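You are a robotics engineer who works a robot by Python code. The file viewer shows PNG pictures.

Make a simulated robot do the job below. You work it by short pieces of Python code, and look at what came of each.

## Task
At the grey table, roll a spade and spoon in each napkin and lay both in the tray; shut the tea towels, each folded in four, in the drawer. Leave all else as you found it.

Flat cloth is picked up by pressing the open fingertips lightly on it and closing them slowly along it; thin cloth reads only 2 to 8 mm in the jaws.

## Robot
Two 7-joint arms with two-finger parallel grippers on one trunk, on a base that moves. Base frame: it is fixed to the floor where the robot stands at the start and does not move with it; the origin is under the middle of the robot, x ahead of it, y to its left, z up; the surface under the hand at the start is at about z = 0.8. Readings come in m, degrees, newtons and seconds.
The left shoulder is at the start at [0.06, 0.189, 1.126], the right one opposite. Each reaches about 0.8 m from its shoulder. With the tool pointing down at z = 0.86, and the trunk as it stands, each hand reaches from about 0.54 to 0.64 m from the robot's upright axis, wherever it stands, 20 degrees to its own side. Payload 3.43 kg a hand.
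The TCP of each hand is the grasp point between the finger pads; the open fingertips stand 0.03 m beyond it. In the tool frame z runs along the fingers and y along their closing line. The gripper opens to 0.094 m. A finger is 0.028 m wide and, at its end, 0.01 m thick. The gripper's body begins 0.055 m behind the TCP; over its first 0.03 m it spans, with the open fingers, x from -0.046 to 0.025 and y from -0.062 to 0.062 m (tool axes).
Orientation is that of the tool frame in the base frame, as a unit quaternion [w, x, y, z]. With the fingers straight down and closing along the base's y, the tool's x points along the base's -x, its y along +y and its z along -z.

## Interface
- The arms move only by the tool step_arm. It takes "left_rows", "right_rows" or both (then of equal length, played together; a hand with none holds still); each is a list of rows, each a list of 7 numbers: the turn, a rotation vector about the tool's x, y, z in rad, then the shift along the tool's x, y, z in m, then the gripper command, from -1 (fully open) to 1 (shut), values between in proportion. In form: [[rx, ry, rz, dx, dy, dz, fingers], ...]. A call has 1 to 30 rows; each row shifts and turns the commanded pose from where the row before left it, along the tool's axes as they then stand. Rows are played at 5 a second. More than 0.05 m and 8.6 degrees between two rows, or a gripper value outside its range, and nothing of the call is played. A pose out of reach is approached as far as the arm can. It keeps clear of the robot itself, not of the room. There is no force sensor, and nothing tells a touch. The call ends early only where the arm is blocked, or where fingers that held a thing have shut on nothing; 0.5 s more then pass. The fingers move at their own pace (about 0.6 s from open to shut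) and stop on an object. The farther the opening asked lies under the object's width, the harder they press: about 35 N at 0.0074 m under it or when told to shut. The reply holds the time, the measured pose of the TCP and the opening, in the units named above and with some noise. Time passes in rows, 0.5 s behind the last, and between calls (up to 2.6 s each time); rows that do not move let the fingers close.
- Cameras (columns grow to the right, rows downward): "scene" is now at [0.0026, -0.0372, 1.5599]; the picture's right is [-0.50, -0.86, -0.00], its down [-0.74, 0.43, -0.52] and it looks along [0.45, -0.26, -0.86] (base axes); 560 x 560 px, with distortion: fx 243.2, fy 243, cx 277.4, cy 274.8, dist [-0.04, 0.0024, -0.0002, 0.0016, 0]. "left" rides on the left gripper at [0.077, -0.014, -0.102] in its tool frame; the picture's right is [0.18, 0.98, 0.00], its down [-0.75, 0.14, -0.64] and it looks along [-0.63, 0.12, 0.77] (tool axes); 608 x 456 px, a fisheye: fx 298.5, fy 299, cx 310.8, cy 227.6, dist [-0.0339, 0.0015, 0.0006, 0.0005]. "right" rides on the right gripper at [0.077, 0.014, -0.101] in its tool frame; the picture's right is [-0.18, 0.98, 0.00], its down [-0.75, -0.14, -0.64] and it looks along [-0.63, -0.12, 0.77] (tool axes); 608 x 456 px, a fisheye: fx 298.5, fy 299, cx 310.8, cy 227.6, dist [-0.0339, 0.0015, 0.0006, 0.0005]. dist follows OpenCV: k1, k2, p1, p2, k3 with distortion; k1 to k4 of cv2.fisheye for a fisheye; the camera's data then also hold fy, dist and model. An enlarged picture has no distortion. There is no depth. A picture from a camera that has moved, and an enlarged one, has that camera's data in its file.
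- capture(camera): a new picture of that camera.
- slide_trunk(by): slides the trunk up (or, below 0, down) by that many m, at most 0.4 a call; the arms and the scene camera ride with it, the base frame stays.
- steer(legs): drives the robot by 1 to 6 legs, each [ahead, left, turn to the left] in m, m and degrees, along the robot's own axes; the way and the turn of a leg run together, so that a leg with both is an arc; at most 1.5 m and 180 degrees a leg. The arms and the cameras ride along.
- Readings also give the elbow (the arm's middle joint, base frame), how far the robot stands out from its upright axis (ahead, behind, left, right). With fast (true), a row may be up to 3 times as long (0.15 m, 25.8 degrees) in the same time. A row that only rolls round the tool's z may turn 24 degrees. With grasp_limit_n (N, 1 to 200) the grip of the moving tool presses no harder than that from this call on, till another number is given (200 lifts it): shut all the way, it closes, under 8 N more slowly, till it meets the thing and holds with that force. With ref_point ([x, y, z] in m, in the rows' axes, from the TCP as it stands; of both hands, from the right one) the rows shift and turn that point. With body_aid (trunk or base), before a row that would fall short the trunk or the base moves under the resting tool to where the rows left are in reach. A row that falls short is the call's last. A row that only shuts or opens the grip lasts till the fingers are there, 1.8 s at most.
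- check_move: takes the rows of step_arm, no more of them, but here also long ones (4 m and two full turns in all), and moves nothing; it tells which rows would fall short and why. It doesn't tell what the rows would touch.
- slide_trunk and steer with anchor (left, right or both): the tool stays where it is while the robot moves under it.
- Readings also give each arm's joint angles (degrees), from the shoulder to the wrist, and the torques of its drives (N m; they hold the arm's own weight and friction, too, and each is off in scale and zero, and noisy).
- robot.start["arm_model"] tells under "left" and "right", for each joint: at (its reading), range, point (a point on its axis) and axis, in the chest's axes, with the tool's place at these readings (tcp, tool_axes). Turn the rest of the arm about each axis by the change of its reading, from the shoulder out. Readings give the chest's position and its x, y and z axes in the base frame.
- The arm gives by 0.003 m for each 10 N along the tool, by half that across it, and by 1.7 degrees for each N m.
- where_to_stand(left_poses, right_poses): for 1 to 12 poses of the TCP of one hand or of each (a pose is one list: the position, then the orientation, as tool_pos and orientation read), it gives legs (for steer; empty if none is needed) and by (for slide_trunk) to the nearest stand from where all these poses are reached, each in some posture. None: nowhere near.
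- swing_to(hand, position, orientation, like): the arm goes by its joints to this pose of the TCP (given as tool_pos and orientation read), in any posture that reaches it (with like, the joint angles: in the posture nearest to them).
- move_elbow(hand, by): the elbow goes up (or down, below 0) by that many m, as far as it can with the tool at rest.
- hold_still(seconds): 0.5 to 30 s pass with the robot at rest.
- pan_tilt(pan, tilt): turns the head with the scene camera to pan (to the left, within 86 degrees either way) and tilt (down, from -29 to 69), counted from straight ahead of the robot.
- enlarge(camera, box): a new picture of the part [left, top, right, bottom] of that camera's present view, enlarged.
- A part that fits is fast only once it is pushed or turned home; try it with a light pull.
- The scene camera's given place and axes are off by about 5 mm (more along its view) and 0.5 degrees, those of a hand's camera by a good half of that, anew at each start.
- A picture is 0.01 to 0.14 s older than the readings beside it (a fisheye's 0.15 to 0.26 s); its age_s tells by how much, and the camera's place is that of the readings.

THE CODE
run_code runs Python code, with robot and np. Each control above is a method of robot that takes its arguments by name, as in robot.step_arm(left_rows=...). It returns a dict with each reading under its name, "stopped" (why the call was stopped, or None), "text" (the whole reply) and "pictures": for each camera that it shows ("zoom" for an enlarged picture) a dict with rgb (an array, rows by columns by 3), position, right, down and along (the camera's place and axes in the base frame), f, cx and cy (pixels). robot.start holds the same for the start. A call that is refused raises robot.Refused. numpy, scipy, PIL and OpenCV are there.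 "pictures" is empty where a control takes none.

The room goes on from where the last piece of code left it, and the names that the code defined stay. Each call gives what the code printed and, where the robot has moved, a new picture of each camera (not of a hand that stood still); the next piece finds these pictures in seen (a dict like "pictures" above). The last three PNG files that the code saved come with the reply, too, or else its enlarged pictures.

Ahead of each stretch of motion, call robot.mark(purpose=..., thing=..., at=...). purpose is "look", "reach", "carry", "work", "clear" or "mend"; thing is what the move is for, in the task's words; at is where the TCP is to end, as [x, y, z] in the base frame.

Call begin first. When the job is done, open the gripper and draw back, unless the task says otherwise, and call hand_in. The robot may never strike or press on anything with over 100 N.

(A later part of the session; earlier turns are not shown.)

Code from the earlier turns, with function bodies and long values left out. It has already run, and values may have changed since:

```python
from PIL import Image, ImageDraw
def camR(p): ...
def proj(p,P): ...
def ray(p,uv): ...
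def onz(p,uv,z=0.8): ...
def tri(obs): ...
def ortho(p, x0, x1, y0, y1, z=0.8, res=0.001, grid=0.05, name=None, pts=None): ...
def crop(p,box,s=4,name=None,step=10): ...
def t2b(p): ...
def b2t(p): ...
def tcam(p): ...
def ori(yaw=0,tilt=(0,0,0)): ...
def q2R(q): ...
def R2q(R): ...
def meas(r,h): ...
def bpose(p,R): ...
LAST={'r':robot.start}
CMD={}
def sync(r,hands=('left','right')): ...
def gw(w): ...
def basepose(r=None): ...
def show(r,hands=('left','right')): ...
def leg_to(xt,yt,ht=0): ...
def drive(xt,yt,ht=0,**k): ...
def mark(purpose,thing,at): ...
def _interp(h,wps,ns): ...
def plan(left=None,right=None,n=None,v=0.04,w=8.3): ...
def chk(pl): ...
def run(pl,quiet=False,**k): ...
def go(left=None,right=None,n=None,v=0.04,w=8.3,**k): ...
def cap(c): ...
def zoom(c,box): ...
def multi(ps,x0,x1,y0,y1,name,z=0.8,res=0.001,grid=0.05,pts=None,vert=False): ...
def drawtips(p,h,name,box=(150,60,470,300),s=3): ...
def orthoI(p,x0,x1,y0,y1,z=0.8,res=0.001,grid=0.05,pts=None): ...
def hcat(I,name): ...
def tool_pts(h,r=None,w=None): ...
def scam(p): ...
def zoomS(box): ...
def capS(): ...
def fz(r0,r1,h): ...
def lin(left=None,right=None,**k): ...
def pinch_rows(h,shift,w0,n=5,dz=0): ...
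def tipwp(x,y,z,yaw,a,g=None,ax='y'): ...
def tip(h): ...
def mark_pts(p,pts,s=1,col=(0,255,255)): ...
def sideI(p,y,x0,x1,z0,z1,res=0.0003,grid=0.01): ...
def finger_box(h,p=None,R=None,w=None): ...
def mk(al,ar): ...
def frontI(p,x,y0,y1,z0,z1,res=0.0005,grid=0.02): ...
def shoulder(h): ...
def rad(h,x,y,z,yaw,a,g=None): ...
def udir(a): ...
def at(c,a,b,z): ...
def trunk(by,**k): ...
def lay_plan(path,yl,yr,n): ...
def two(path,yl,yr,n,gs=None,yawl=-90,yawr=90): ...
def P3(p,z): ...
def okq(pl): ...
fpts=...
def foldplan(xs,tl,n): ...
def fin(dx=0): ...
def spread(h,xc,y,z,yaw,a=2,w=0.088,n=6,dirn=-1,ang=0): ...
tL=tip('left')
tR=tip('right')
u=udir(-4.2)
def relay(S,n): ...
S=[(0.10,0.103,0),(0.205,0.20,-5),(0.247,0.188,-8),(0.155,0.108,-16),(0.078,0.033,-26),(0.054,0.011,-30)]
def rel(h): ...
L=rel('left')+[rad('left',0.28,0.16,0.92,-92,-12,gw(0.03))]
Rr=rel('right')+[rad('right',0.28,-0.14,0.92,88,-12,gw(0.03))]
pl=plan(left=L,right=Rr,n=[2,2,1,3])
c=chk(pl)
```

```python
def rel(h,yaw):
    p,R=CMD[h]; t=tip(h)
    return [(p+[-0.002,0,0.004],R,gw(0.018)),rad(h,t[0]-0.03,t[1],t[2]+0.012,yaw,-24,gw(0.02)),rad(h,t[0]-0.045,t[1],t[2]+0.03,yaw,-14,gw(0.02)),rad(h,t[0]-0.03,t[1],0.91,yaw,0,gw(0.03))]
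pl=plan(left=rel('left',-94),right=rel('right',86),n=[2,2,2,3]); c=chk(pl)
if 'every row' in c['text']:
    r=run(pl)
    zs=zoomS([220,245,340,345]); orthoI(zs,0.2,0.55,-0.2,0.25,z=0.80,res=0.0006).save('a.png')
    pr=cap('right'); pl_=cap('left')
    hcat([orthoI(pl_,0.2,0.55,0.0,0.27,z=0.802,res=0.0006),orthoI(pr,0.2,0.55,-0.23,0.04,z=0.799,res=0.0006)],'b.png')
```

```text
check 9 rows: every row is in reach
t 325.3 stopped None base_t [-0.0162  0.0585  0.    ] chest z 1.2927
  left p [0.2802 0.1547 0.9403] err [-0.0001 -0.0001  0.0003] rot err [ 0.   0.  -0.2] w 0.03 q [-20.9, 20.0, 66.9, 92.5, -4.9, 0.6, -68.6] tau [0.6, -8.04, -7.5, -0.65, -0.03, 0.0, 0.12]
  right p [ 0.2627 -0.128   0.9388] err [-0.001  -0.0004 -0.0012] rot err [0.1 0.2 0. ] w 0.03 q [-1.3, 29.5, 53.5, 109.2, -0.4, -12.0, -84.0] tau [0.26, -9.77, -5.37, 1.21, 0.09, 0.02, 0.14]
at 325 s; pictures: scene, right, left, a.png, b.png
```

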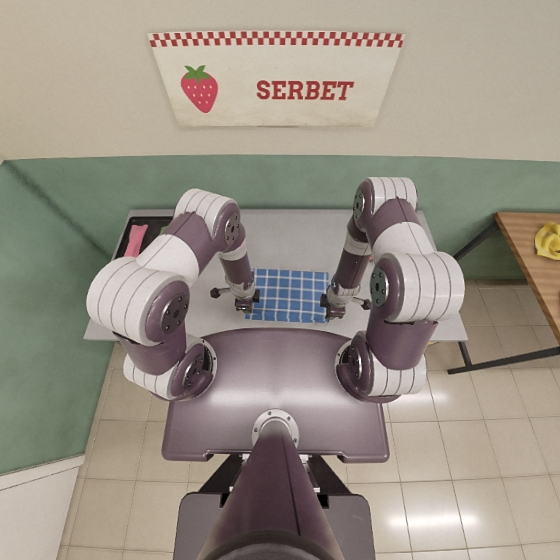

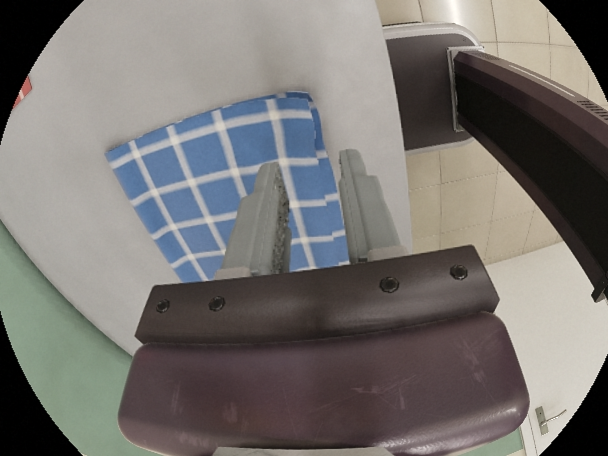

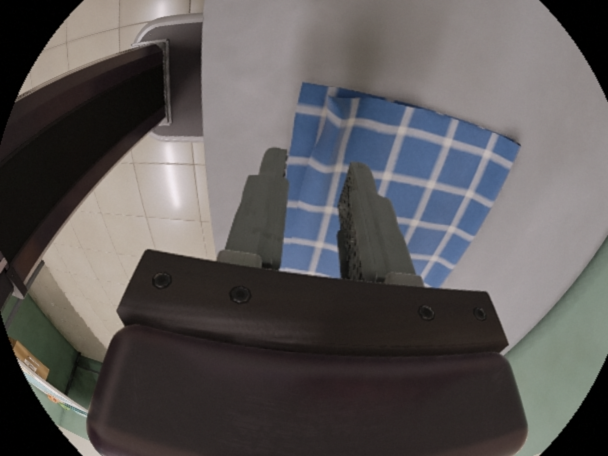

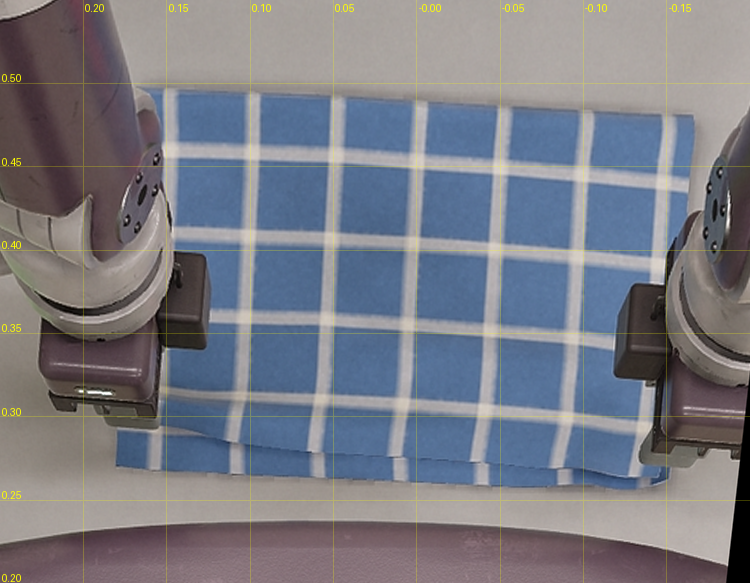

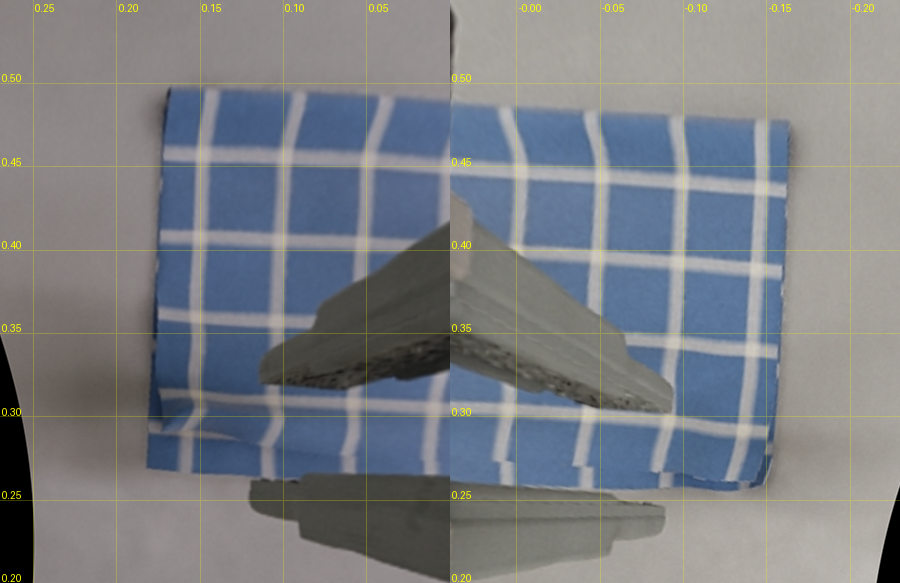

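```python
z1=zoomS([390,280,520,410]); z2=zoomS([360,205,430,275])
hcat([Image.fromarray(z1['rgb']),Image.fromarray(z2['rgb'])],'a.png')
S=capS()
for uv in [(470,372),(466,345),(452,373),(492,368)]: print(uv,onz(S,uv,0.0),onz(S,uv,0.78))
pr=cap('right')
for zz in (0.2,0.3):
    print(zz,[np.round(onz(pr,uv,zz),2) for uv in [(385,30),(405,148),(465,145),(455,25)]])
print({k:v for k,v in robot.start.items() if k not in('pictures','arm_model','text')})
```

```text
(470, 372) [[ 0.1536 -1.2518  0.    ]] [[ 0.0747 -0.6628  0.78  ]]
(466, 345) [[ 0.335  -1.2855  0.    ]] [[ 0.174  -0.6812  0.78  ]]
(452, 373) [[ 0.149  -1.1239  0.    ]] [[ 0.0722 -0.5928  0.78  ]]
(492, 368) [[ 0.1769 -1.4177  0.    ]] [[ 0.0875 -0.7536  0.78  ]]
0.2 [array([[ 0.05, -0.14,  0.2 ]]), array([[0.05, 0.23, 0.2 ]]), array([[-0.17,  0.26,  0.2 ]]), array([[-0.17, -0.14,  0.2 ]])]
0.3 [array([[ 0.07, -0.15,  0.3 ]]), array([[0.07, 0.18, 0.3 ]]), array([[-0.12,  0.21,  0.3 ]]), array([[-0.12, -0.15,  0.3 ]])]
{'stopped': None, 'time': 0.0, 'left_tool_pos': [0.4612, -0.073, 0.8583], 'left_orientation': [-0.004, 0.0, 1.0, 0.003], 'left_gripper_width': 0.0939, 'left_joint angles': [-33.1, 53.9, 10.0, 78.5, 0.0, 37.9, 33.1], 'left_joint torques': [0.55, -15.42, -10.17, -3.44, -0.02, 0.1, 0.14], 'left_elbow': [0.3, 0.0332, 1.258], 'right_tool_pos': [0.2489, -0.3274, 0.9137], 'right_orientation': [-0.003, -0.002, 1.0, 0.003], 'right_gripper_width': 0.0939, 'right_joint angles': [36.2, 12.5, 26.2, 133.0, -0.1, 8.6, -36.3], 'right_joint torques': [0.51, -8.39, -6.39, -0.82, 0.07, 0.1, 0.14], 'right_elbow': [0.1899, -0.2839, 1.3829], 'trunk travel left (down, up)': [-0.698, 0.292], 'robot x, y, heading': [0.0005, -0.0019, 0.2], 'stands out': [0.52, 0.23, 0.28, 0.39], 'chest position': [0.0015, -0.0015, 1.1251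], 'chest axes': [[1.0, 0.0, -0.0014], [0.0, 1.0, 0.0013], [0.0014, -0.0013, 1.0]], 'head pan, tilt': [-30.2, 58.8]}
at 325 s; pictures: a.png
```

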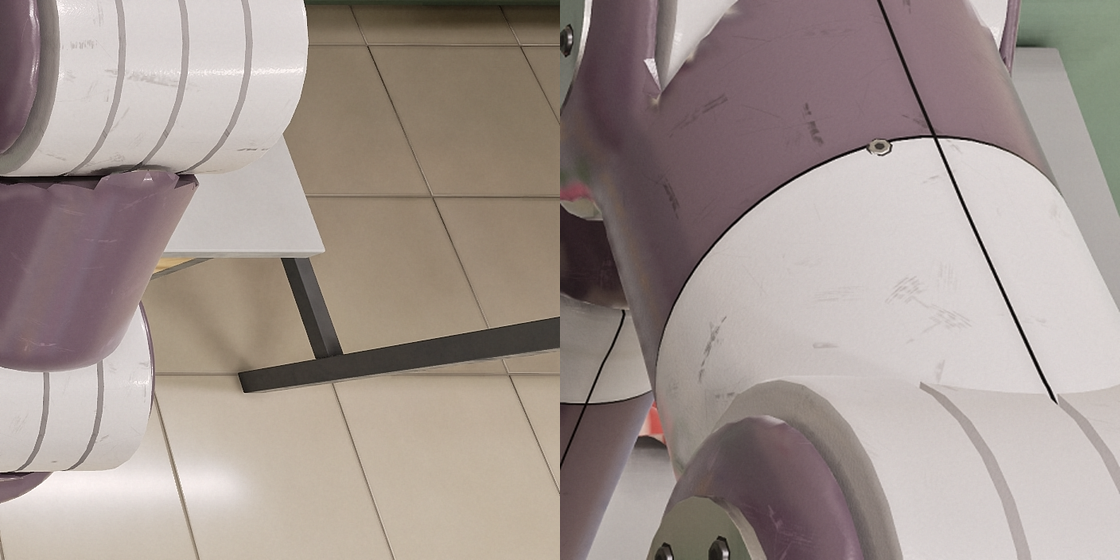

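```python
mark('reach','red tea towel',[0.55,-0.42,0.9])
r=drive(0.03,-0.40,0)
zs=zoomS([235,205,325,275]); Image.fromarray(zs['rgb']).save('a.png')
orthoI(zs,0.48,0.82,-0.62,-0.22,z=0.805,res=0.0004).save('b.png')
```

```text
t 328.3 stopped None base_t [ 0.0317 -0.4114  0.7   ] chest z 1.2926
  left p [ 0.3298 -0.3075  0.9401] err [0. 0. 0.] rot err [0. 0. 0.] w 0.03 q [-20.9, 20.0, 67.0, 92.4, -4.9, 0.6, -68.6] tau [-0.04, -8.69, -7.42, -0.49, 0.08, 0.16, 0.15]
  right p [ 0.3134 -0.5901  0.9394] err [0. 0. 0.] rot err [0. 0. 0.] w 0.03 q [-1.3, 29.5, 53.5, 109.2, -0.4, -12.1, -83.9] tau [1.02, -9.56, -5.65, 1.19, 0.04, 0.12, 0.09]
at 328 s; pictures: scene, right, left, a.png, b.png
```

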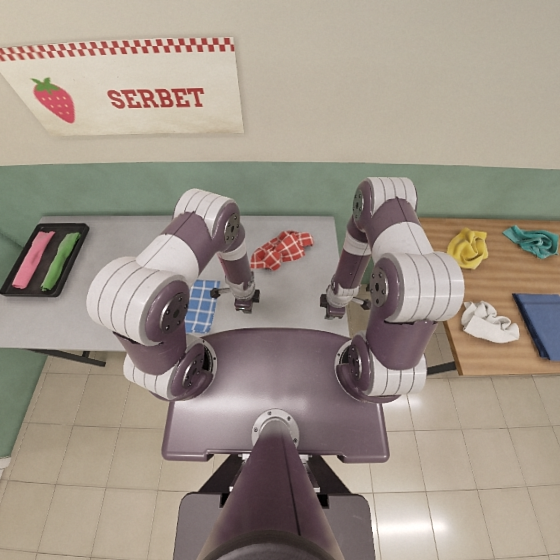

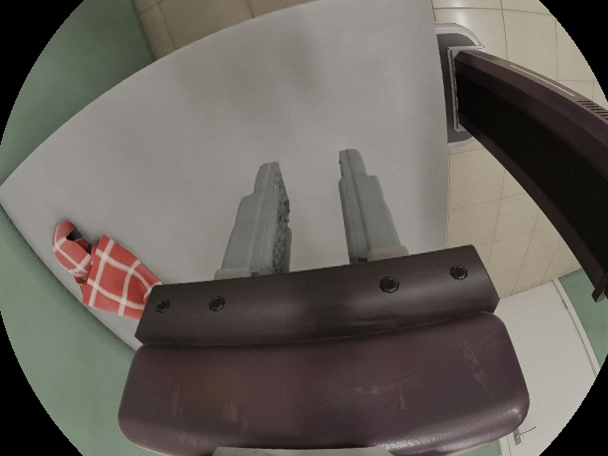

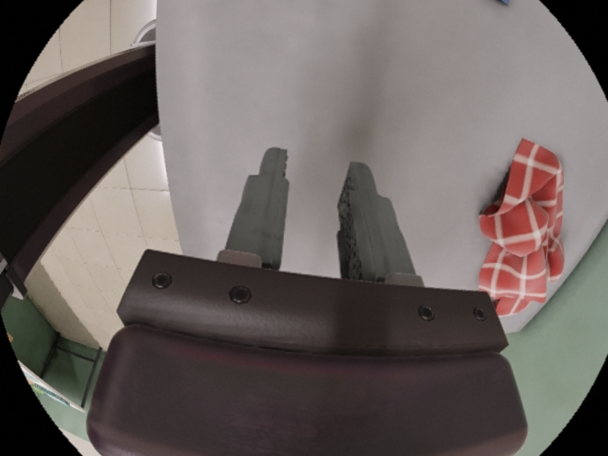

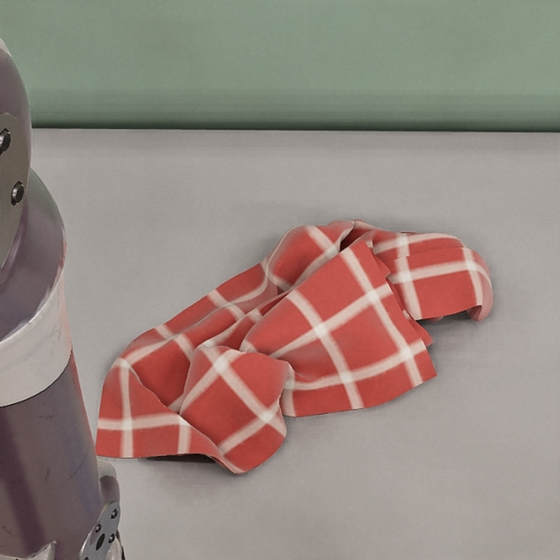

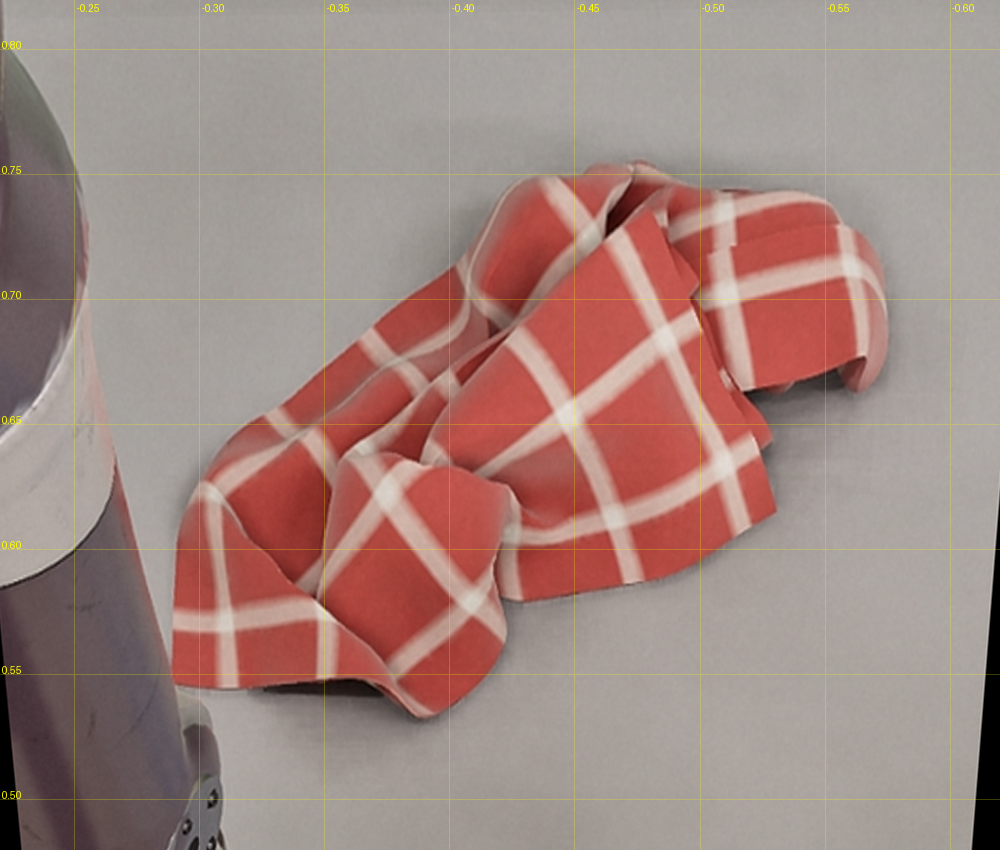

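```python
zl=zoom('left',[430,130,620-12,330]); zr=zoom('right',[40,200,190,350])
hcat([Image.fromarray(zl['rgb']).rotate(90,expand=True),Image.fromarray(zr['rgb']).rotate(-90,expand=True)],'a.png')
zs2=zoomS([252,243,312,275]); Image.fromarray(zs2['rgb']).save('b.png')
```

```text
at 328 s; pictures: a.png, b.png
```

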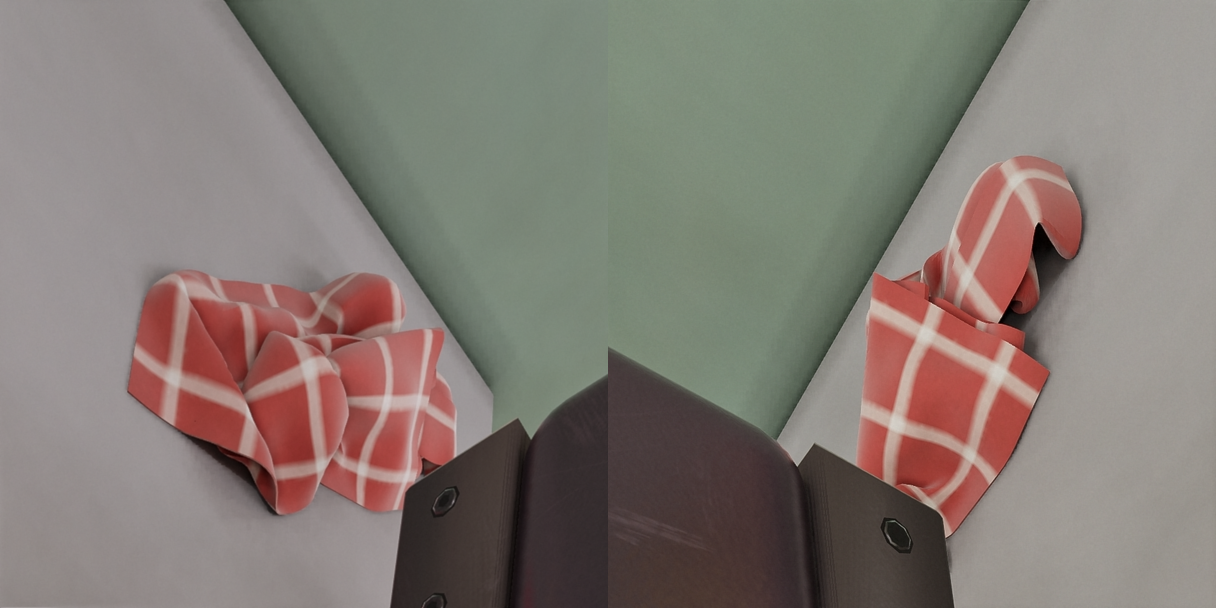

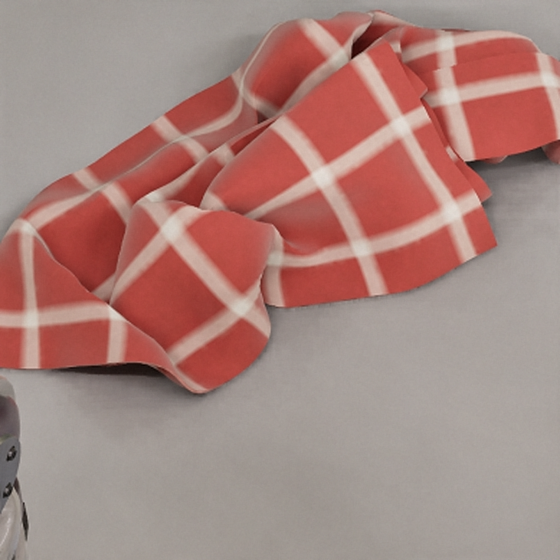

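```python
uA=udir(0); uB=udir(25); w0=0.04
eA=np.array([0.545,-0.312,0]); eB=np.array([0.604,-0.510,0])
pA=eA+uA*(w0/2-0.003); pB=eB+uB*(w0/2-0.003)
pl=plan(left=[(P3(pA,0.885),ori(-90),gw(w0))],right=[(P3(pB,0.885),ori(115),gw(w0))],n=[9]); c=chk(pl)
if 'every row' in c['text']:
    r=run(pl)
    pr=cap('right'); pl_=cap('left')
    hcat([orthoI(pl_,0.48,0.68,-0.42,-0.24,z=0.802,res=0.0003,grid=0.02,pts=fpts('left',w0)),orthoI(pr,0.53,0.73,-0.60,-0.42,z=0.799,res=0.0003,grid=0.02,pts=fpts('right',w0))],'b.png')
    zr=zoom('right',[180,60,420,300]); zl=zoom('left',[200,60,440,300])
    hcat([Image.fromarray(zl['rgb']),Image.fromarray(zr['rgb'])],'a.png')
```

```text
check 9 rows: every row is in reach
t 330.7 stopped None base_t [ 0.0317 -0.4116  0.7   ] chest z 1.2923
  left p [ 0.5612 -0.3133  0.8851] err [-0.0008 -0.0013  0.0001] rot err [0.2 0.1 0.1] w 0.0388 q [-11.8, 75.2, 10.4, 65.2, -0.4, 29.2, -78.4] tau [0.45, -15.92, -10.17, -3.11, -0.14, 0.12, 0.18]
  right p [ 0.6204 -0.5047  0.8848] err [ 0.001  -0.0019 -0.0002] rot err [ 0.3 -0.  -0. ] w 0.0391 q [-9.6, 85.7, 8.8, 40.4, 0.2, 45.0, -104.9] tau [0.11, -19.17, -10.62, -3.45, 0.07, 0.15, 0.16]
at 331 s; pictures: scene, right, left, b.png, a.png
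```

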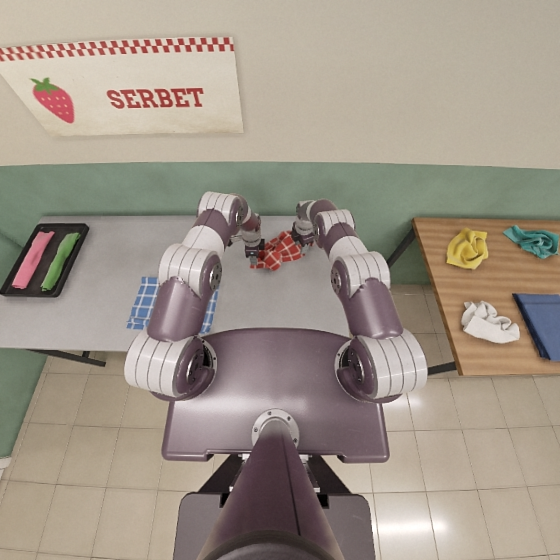

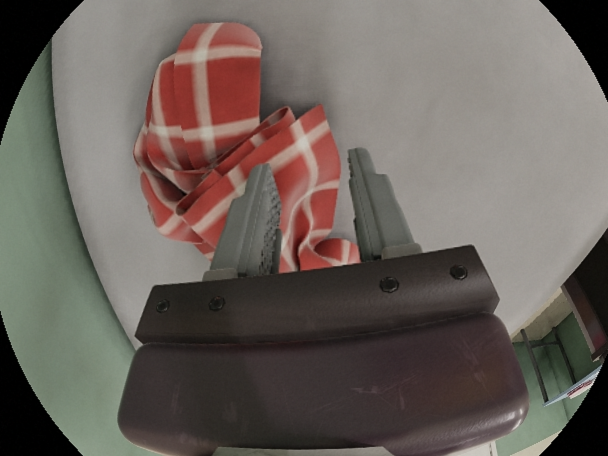

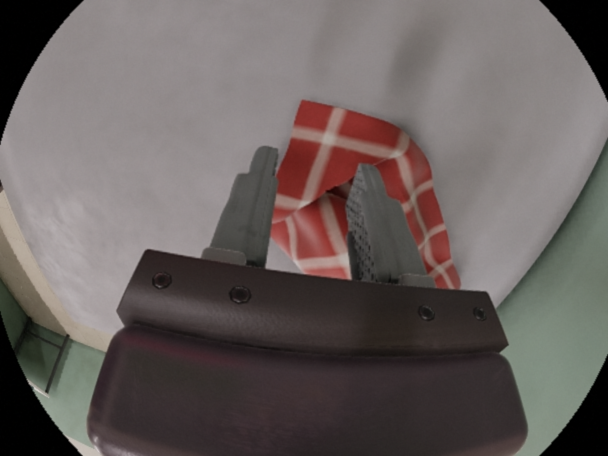

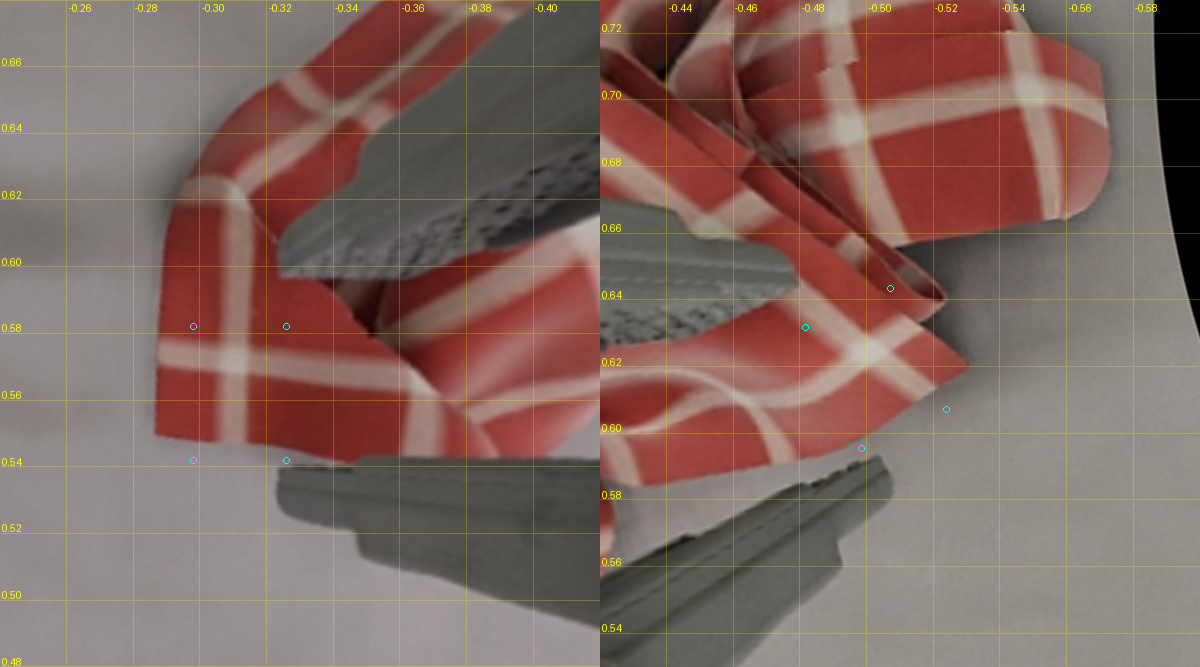

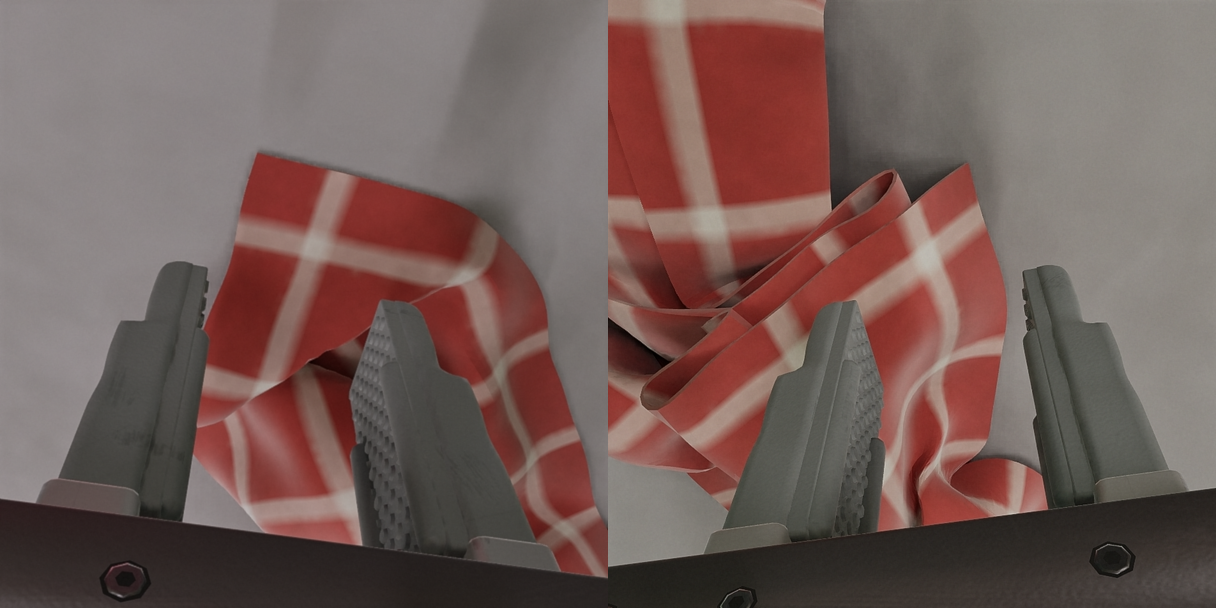

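```python
def T(a,b): 
    return tri(*a,*b) if False else None
ptsB={'cornerB':((497,246),(967-608,161)),'x1':((451,214),(928-608,254)),'side1':((482,200),(913-608,207)),'edge1':((473,255),(983-608,213)),'edge2':((376,293),(1003-608,345)),'pleat':((492,194),(895-608,171)),'x2':((404,124),(790-608,357)),'foldtop':((381,42),(645-608,400))}
for k,(a,b) in ptsB.items():
    try: print(k,tri([zs2,zr],[a,b]))
    except Exception as e: print(e); break
```

```text
tri() takes 1 positional argument but 2 were given
at 331 s; pictures: none, as the robot has not moved
```

```python
print(zs2['rgb'].shape,zr['rgb'].shape)
for k,(a,b) in ptsB.items(): print(k,tri([(zs2,a),(zr,b)]))
```

```text
(560, 560, 3) (608, 608, 3)
cornerB (array([ 0.6193, -0.5315,  0.7982]), [array([-0.7, -0.4]), array([ 0.9, -1. ])])
x1 (array([ 0.6254, -0.5085,  0.8158]), [array([0.2, 0.2]), array([-0.3,  0.4])])
side1 (array([ 0.6322, -0.5225,  0.8189]), [array([-1.3, -0.9]), array([ 2., -2.])])
edge1 (array([ 0.6112, -0.5195,  0.8024]), [array([-0.3, -0.1]), array([ 0.4, -0.3])])
edge2 (array([ 0.5909, -0.4739,  0.7984]), [array([1.7, 1.5]), array([-2.2,  2.1])])
pleat (array([ 0.6389, -0.5284,  0.8136]), [array([-0.6, -0.4]), array([ 0.9, -0.8])])
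x2 (array([ 0.6566, -0.4845,  0.8456]), [array([-0.5, -0.7]), array([ 1.4, -0.8])])
foldtop (array([ 0.6896, -0.4737,  0.8628]), [array([0.6, 2.2]), array([-4.1,  1.8])])
at 331 s; pictures: none, as the robot has not moved
```

```python
def edgepose(e,ang,yaw0,inner,w,ztip,a):
    uu=udir(ang); R=ori(yaw0+ang,np.array([-uu[1],uu[0],0])*a)
    t=np.array([e[0],e[1],ztip])+uu*(inner-w/2); return t-0.03*R[:,2],R
uA=udir(-2); uB=udir(30)
pa,Ra=edgepose((0.547,-0.310),-2,-90,0.033,0.040,0.7976,-2)
pb,Rb=edgepose((0.6046,-0.5075),30,90,0.022,0.036,0.7992,-4)
r0=LAST['r']
pl=plan(left=[(pa+[0,0,0.012],Ra,gw(0.04)),(pa,Ra,None)],right=[(pb+[0,0,0.012],Rb,gw(0.036)),(pb,Rb,None)],n=[4,3]); c=chk(pl)
if 'every row' in c['text']:
    r=run(pl); print(fz(r0,r,'left'),fz(r0,r,'right'))
    zr=zoom('right',[200,60,420,280]); zl=zoom('left',[200,60,420,280])
    hcat([Image.fromarray(zl['rgb']),Image.fromarray(zr['rgb'])],'a.png')
```

```text
check 7 rows: every row is in reach
t 332.4 stopped None base_t [ 0.0318 -0.4116  0.7   ] chest z 1.2925
  left p [ 0.5591 -0.312   0.8294] err [ 0.0002 -0.0015  0.0018] rot err [0.2 0.  0.3] w 0.0388 q [-11.8, 84.4, 10.5, 58.1, -1.4, 25.0, -79.3] tau [0.64, -14.48, -8.94, -2.66, 0.02, 0.02, 0.11]
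  right p [ 0.6067 -0.5088  0.8304] err [ 0.0004 -0.0022  0.0013] rot err [0.1 0.1 0.1] w 0.0361 q [-8.9, 90.3, 11.6, 39.3, 2.6, 34.9, -112.6] tau [0.45, -16.01, -8.35, -2.52, 0.03, -0.23, 0.17]
[3.  3.9 2.8] [6.1 6.3 4.4]
at 332 s; pictures: scene, right, left, a.png
```

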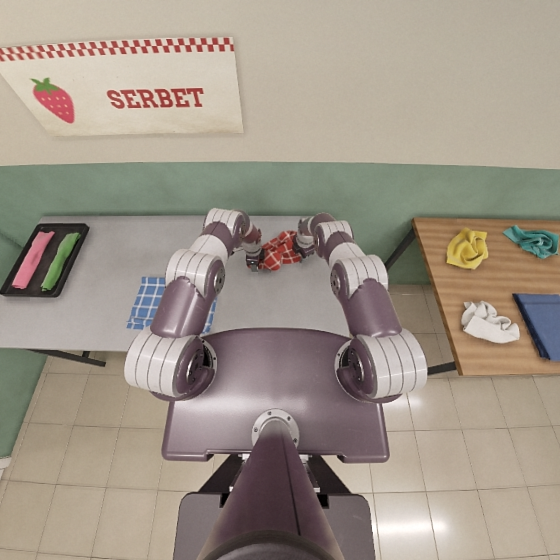

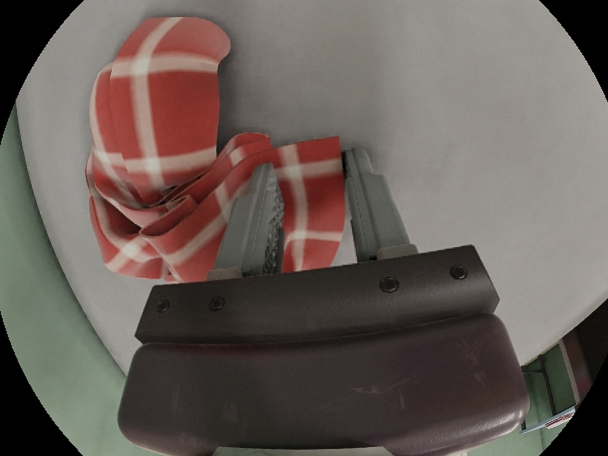

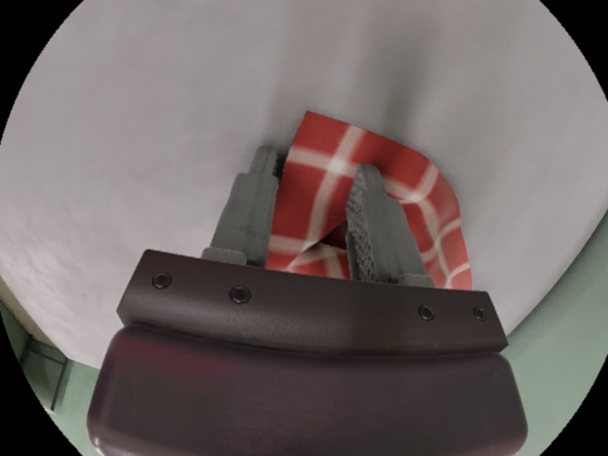

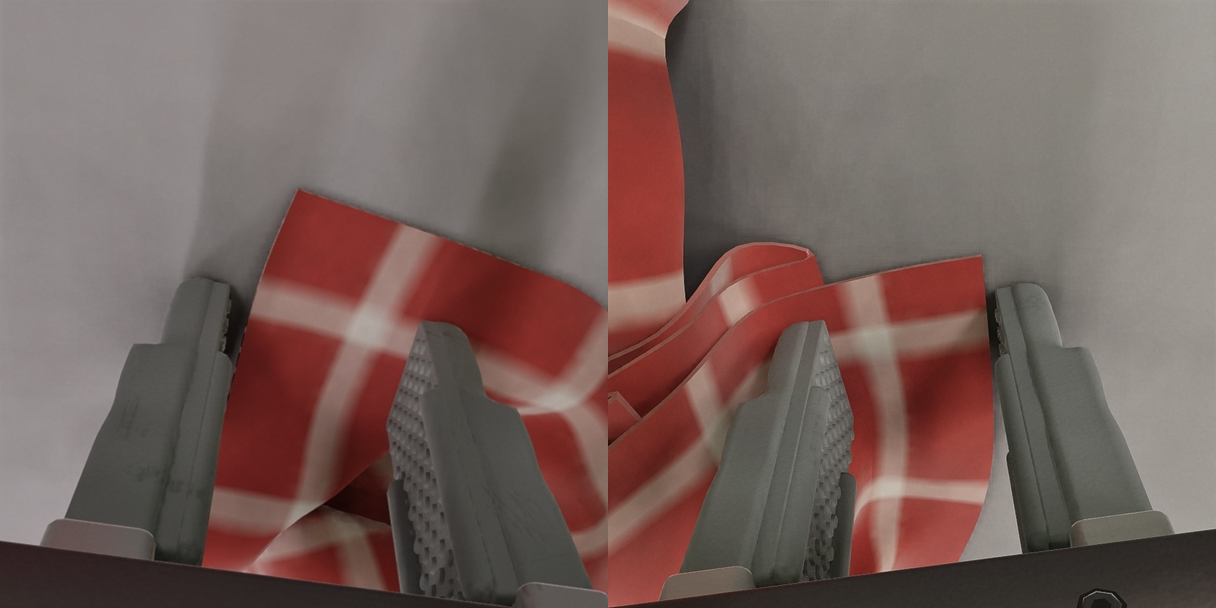

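```python
pl=lin(left=pinch_rows('left',0.018*uA+[0,0,-0.0004],0.04,7,dz=-0.0004),right=pinch_rows('right',0.016*uB+[0,0,-0.0004],0.036,7,dz=-0.0002))
r=run(pl)
zr=zoom('right',[220,80,400,260]); zl=zoom('left',[220,80,400,260])
hcat([Image.fromarray(zl['rgb']),Image.fromarray(zr['rgb'])],'a.png')
```

```text
t 334.1 stopped None base_t [ 0.0317 -0.4116  0.7   ] chest z 1.2925
  left p [ 0.577  -0.3126  0.8297] err [ 0.0001 -0.0015  0.0029] rot err [-0.   0.3  0.1] w 0.0027 q [-11.3, 88.6, 7.2, 52.1, -0.3, 30.3, -81.0] tau [1.0, -12.87, -8.01, -2.53, -0.12, -0.22, 0.1]
  right p [ 0.6205 -0.5006  0.8306] err [ 0.0004 -0.0021  0.0021] rot err [-0.1 -0.1  0.2] w 0.003 q [-9.6, 97.0, 6.0, 32.4, 1.9, 40.8, -111.3] tau [0.08, -16.21, -8.2, -2.49, 0.14, -0.16, 0.18]
at 334 s; pictures: scene, right, left, a.png
```

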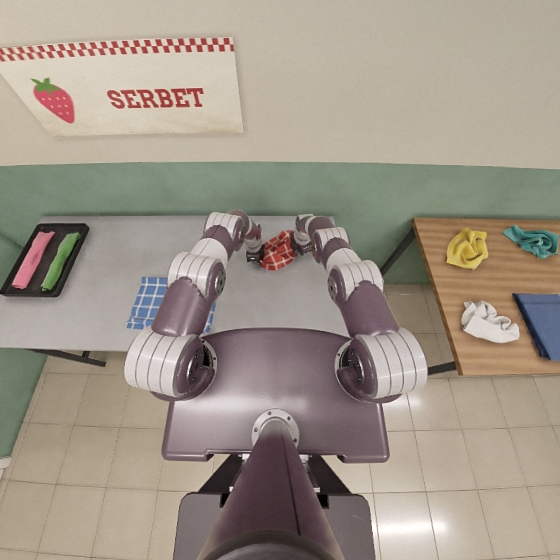

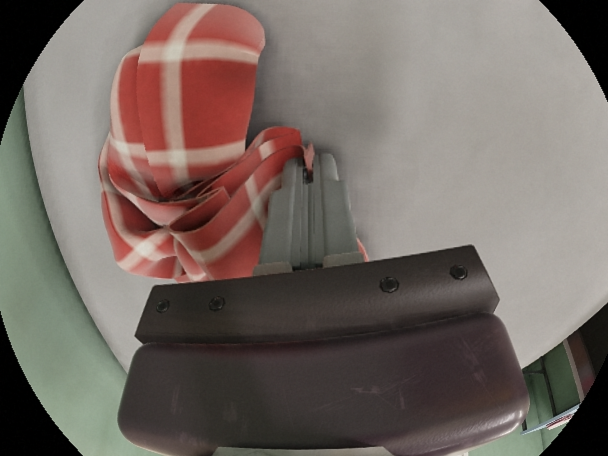

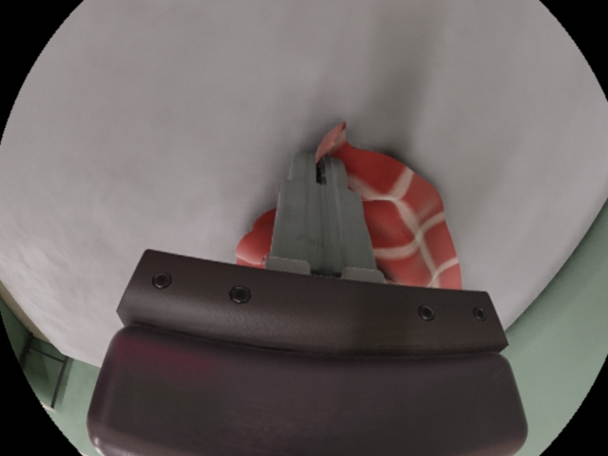

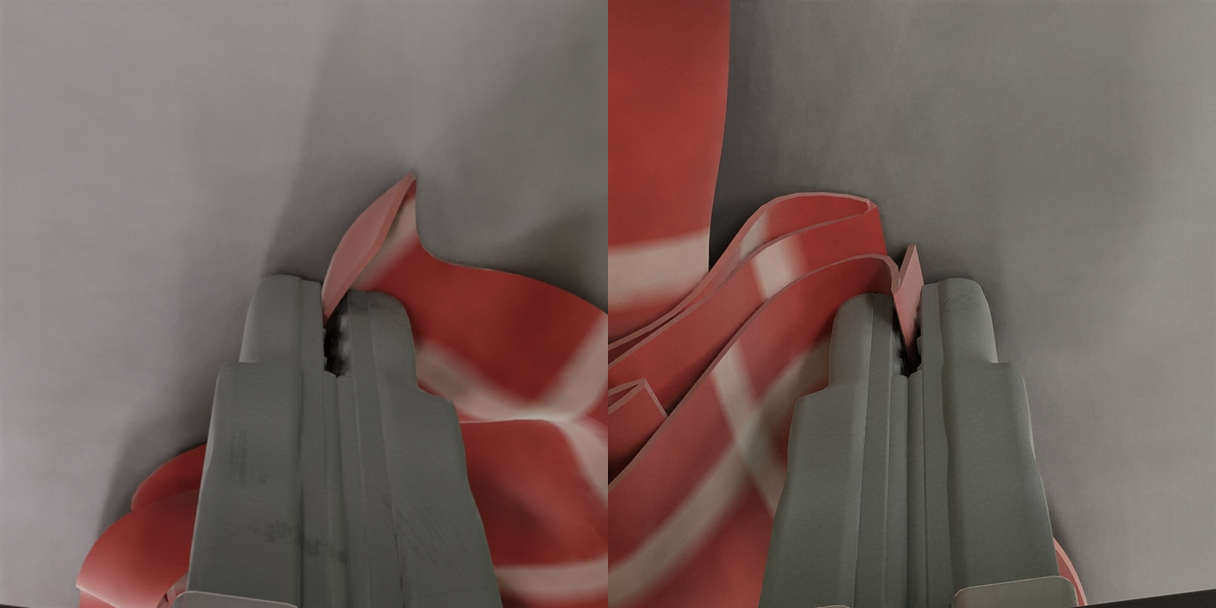

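```python
mark('carry','red tea towel',[0.47,-0.41,1.33])
L=[tipwp(0.572,-0.308,0.83,-92,-2,1),tipwp(0.555,-0.295,0.94,-90,-7,1),tipwp(0.52,-0.285,1.12,-90,-17,1),tipwp(0.485,-0.282,1.31,-90,-25,1)]
Rr=[tipwp(0.608,-0.505,0.83,116,-4,1),tipwp(0.57,-0.525,0.94,102,-8,1),tipwp(0.52,-0.538,1.12,92,-17,1),tipwp(0.485,-0.541,1.31,90,-25,1)]
pl=plan(left=L,right=Rr,n=[2,4,5,6]); c=chk(pl)
if 'every row' in c['text']:
    r=run(pl)
    zs=zoomS([215,160,345,290]); Image.fromarray(zs['rgb']).save('a.png')
```

```text
check 17 rows: every row is in reach
t 338.4 stopped None base_t [ 0.0317 -0.4116  0.7   ] chest z 1.294
  left p [ 0.4731 -0.284   1.3377] err [ 0.0008 -0.002   0.0005] rot err [-0.1  0.3  0.1] w 0.0027 q [-12.5, -3.6, 9.6, 108.9, -7.5, 41.1, -73.4] tau [0.69, -5.7, -8.37, -5.6, -0.16, -0.42, 0.1]
  right p [ 0.4718 -0.5433  1.3367] err [-0.0005 -0.0023 -0.0005] rot err [ 0.1 -0.1  0.2] w 0.003 q [-10.3, -6.5, 12.7, 108.9, -6.9, 40.5, -74.8] tau [0.69, -6.31, -7.62, -4.74, -0.01, -0.37, 0.11]
at 339 s; pictures: scene, right, left, a.png
```

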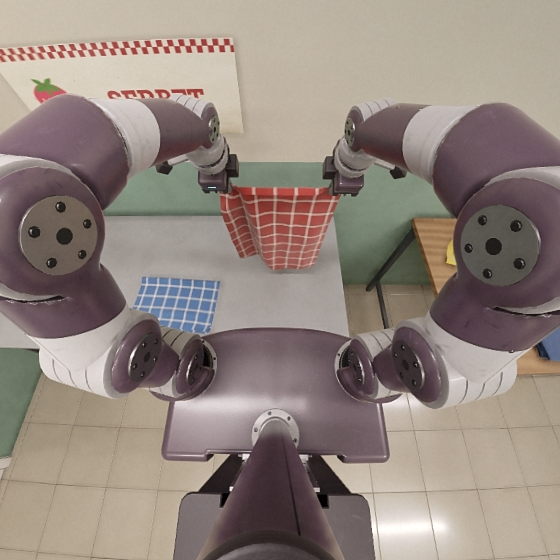

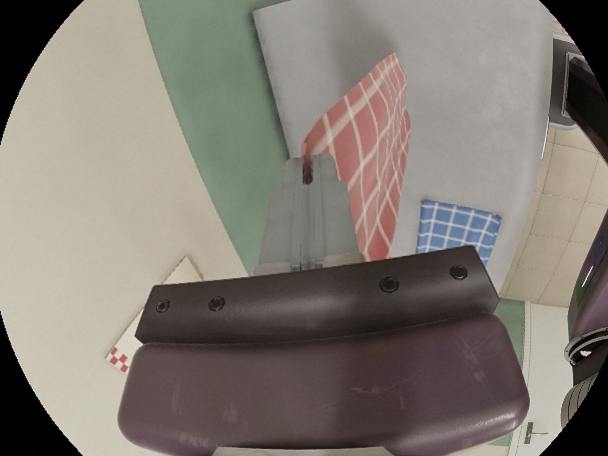

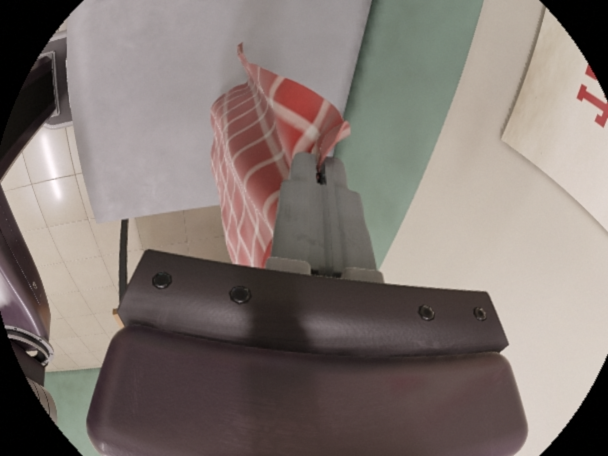

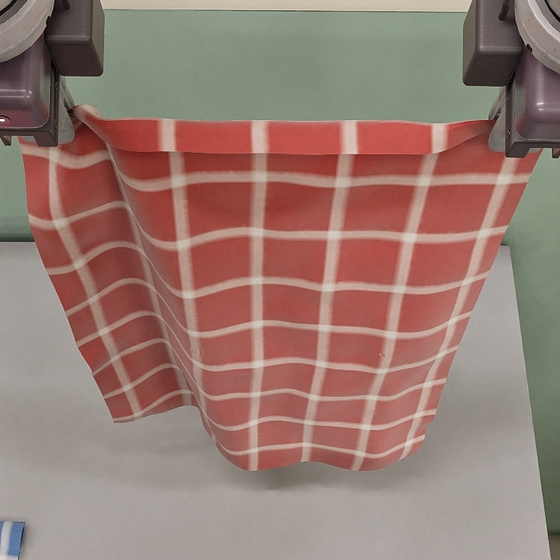

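```python
frontI(zs,0.485,-0.62,-0.2,0.8,1.36).save('a.png')
zl=zoom('left',[190,30,410,250]); zr=zoom('right',[250,30,470,250])
hcat([Image.fromarray(zl['rgb']),Image.fromarray(zr['rgb'])],'b.png')
for uv in [(168,135),(260,137),(350,137),(438,137),(52,160),(108,160),(512,165)]:
    w=ray(zs,uv)[0]; o=zs['position']; s=(1.305-o[2])/w[2]; print(uv,o+s*w)
```

```text
(168, 135) [ 0.4793 -0.3529  1.305 ]
(260, 137) [ 0.4784 -0.4046  1.305 ]
(350, 137) [ 0.479  -0.4551  1.305 ]
(438, 137) [ 0.4796 -0.5045  1.305 ]
(52, 160) [ 0.4593 -0.2898  1.305 ]
(108, 160) [ 0.4597 -0.3208  1.305 ]
(512, 165) [ 0.4587 -0.544   1.305 ]
at 341 s; pictures: a.png, b.png
```

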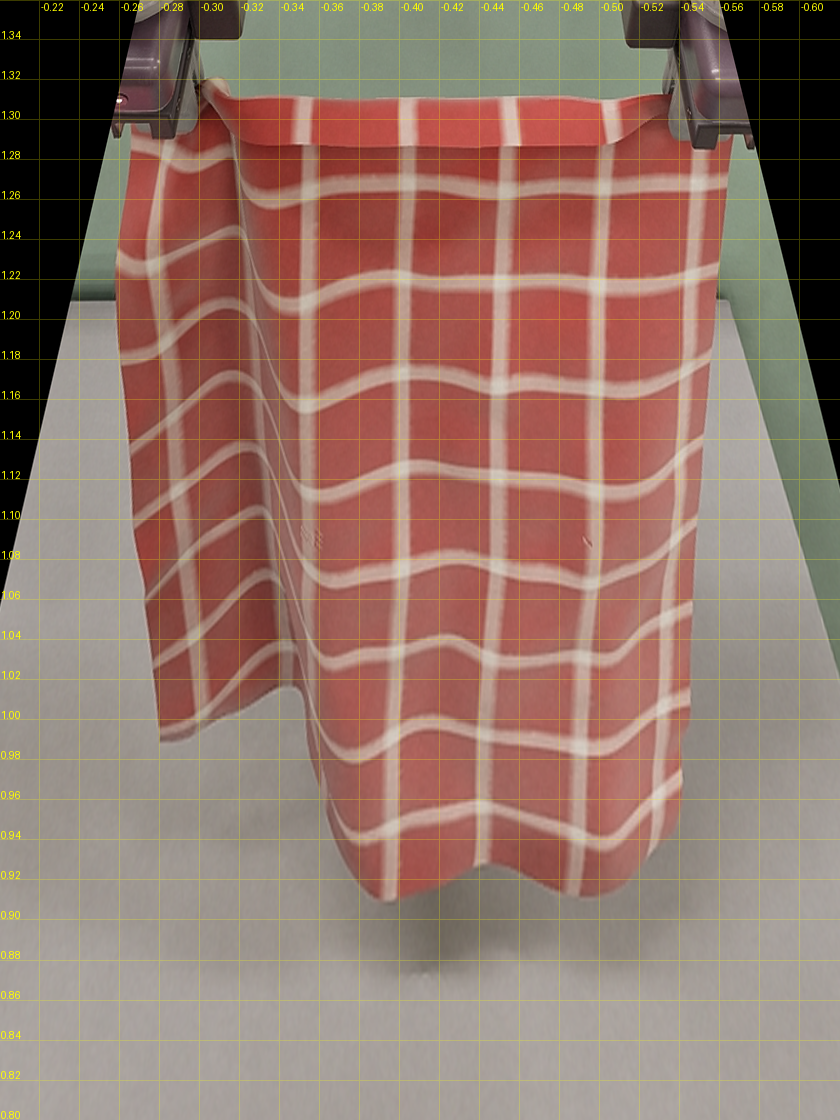

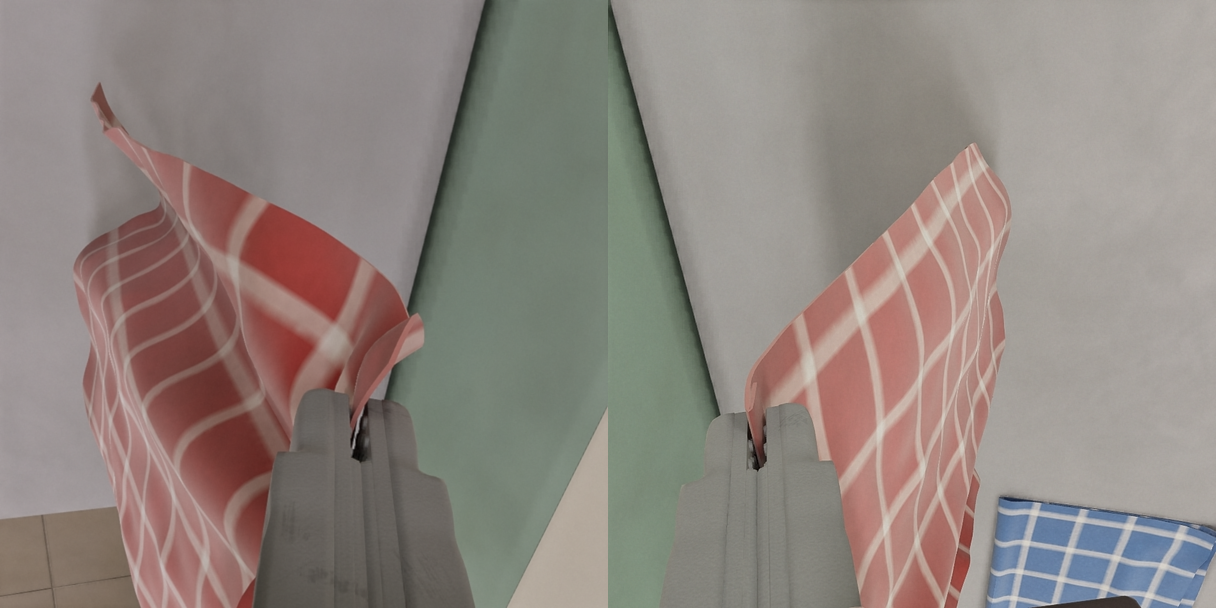

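```python
mark('work','red tea towel',[0.67,-0.41,0.87])
r=drive(-0.375,-0.412,0.7)
zs=zoomS([180,120,380,320]); Image.fromarray(zs['rgb']).save('a.png'); print(tip('left'),tip('right'))
```

```text
t 344.1 stopped None base_t [-0.3738 -0.4086  0.4   ] chest z 1.2942
  left p [ 0.0667 -0.2849  1.3364] err [0. 0. 0.] rot err [0. 0. 0.] w 0.0027 q [-12.7, -3.9, 9.8, 109.3, -7.8, 40.6, -73.1] tau [0.61, -5.9, -8.34, -5.73, -0.18, -0.39, 0.11]
  right p [ 0.0651 -0.5437  1.3362] err [0. 0. 0.] rot err [0. 0. 0.] w 0.003 q [-10.4, -6.5, 12.7, 108.8, -7.0, 40.6, -74.8] tau [0.36, -6.76, -8.08, -4.74, 0.01, -0.33, 0.13]
[ 0.0793 -0.2849  1.3092] [ 0.0778 -0.5437  1.309 ]
at 344 s; pictures: scene, right, left, a.png
```

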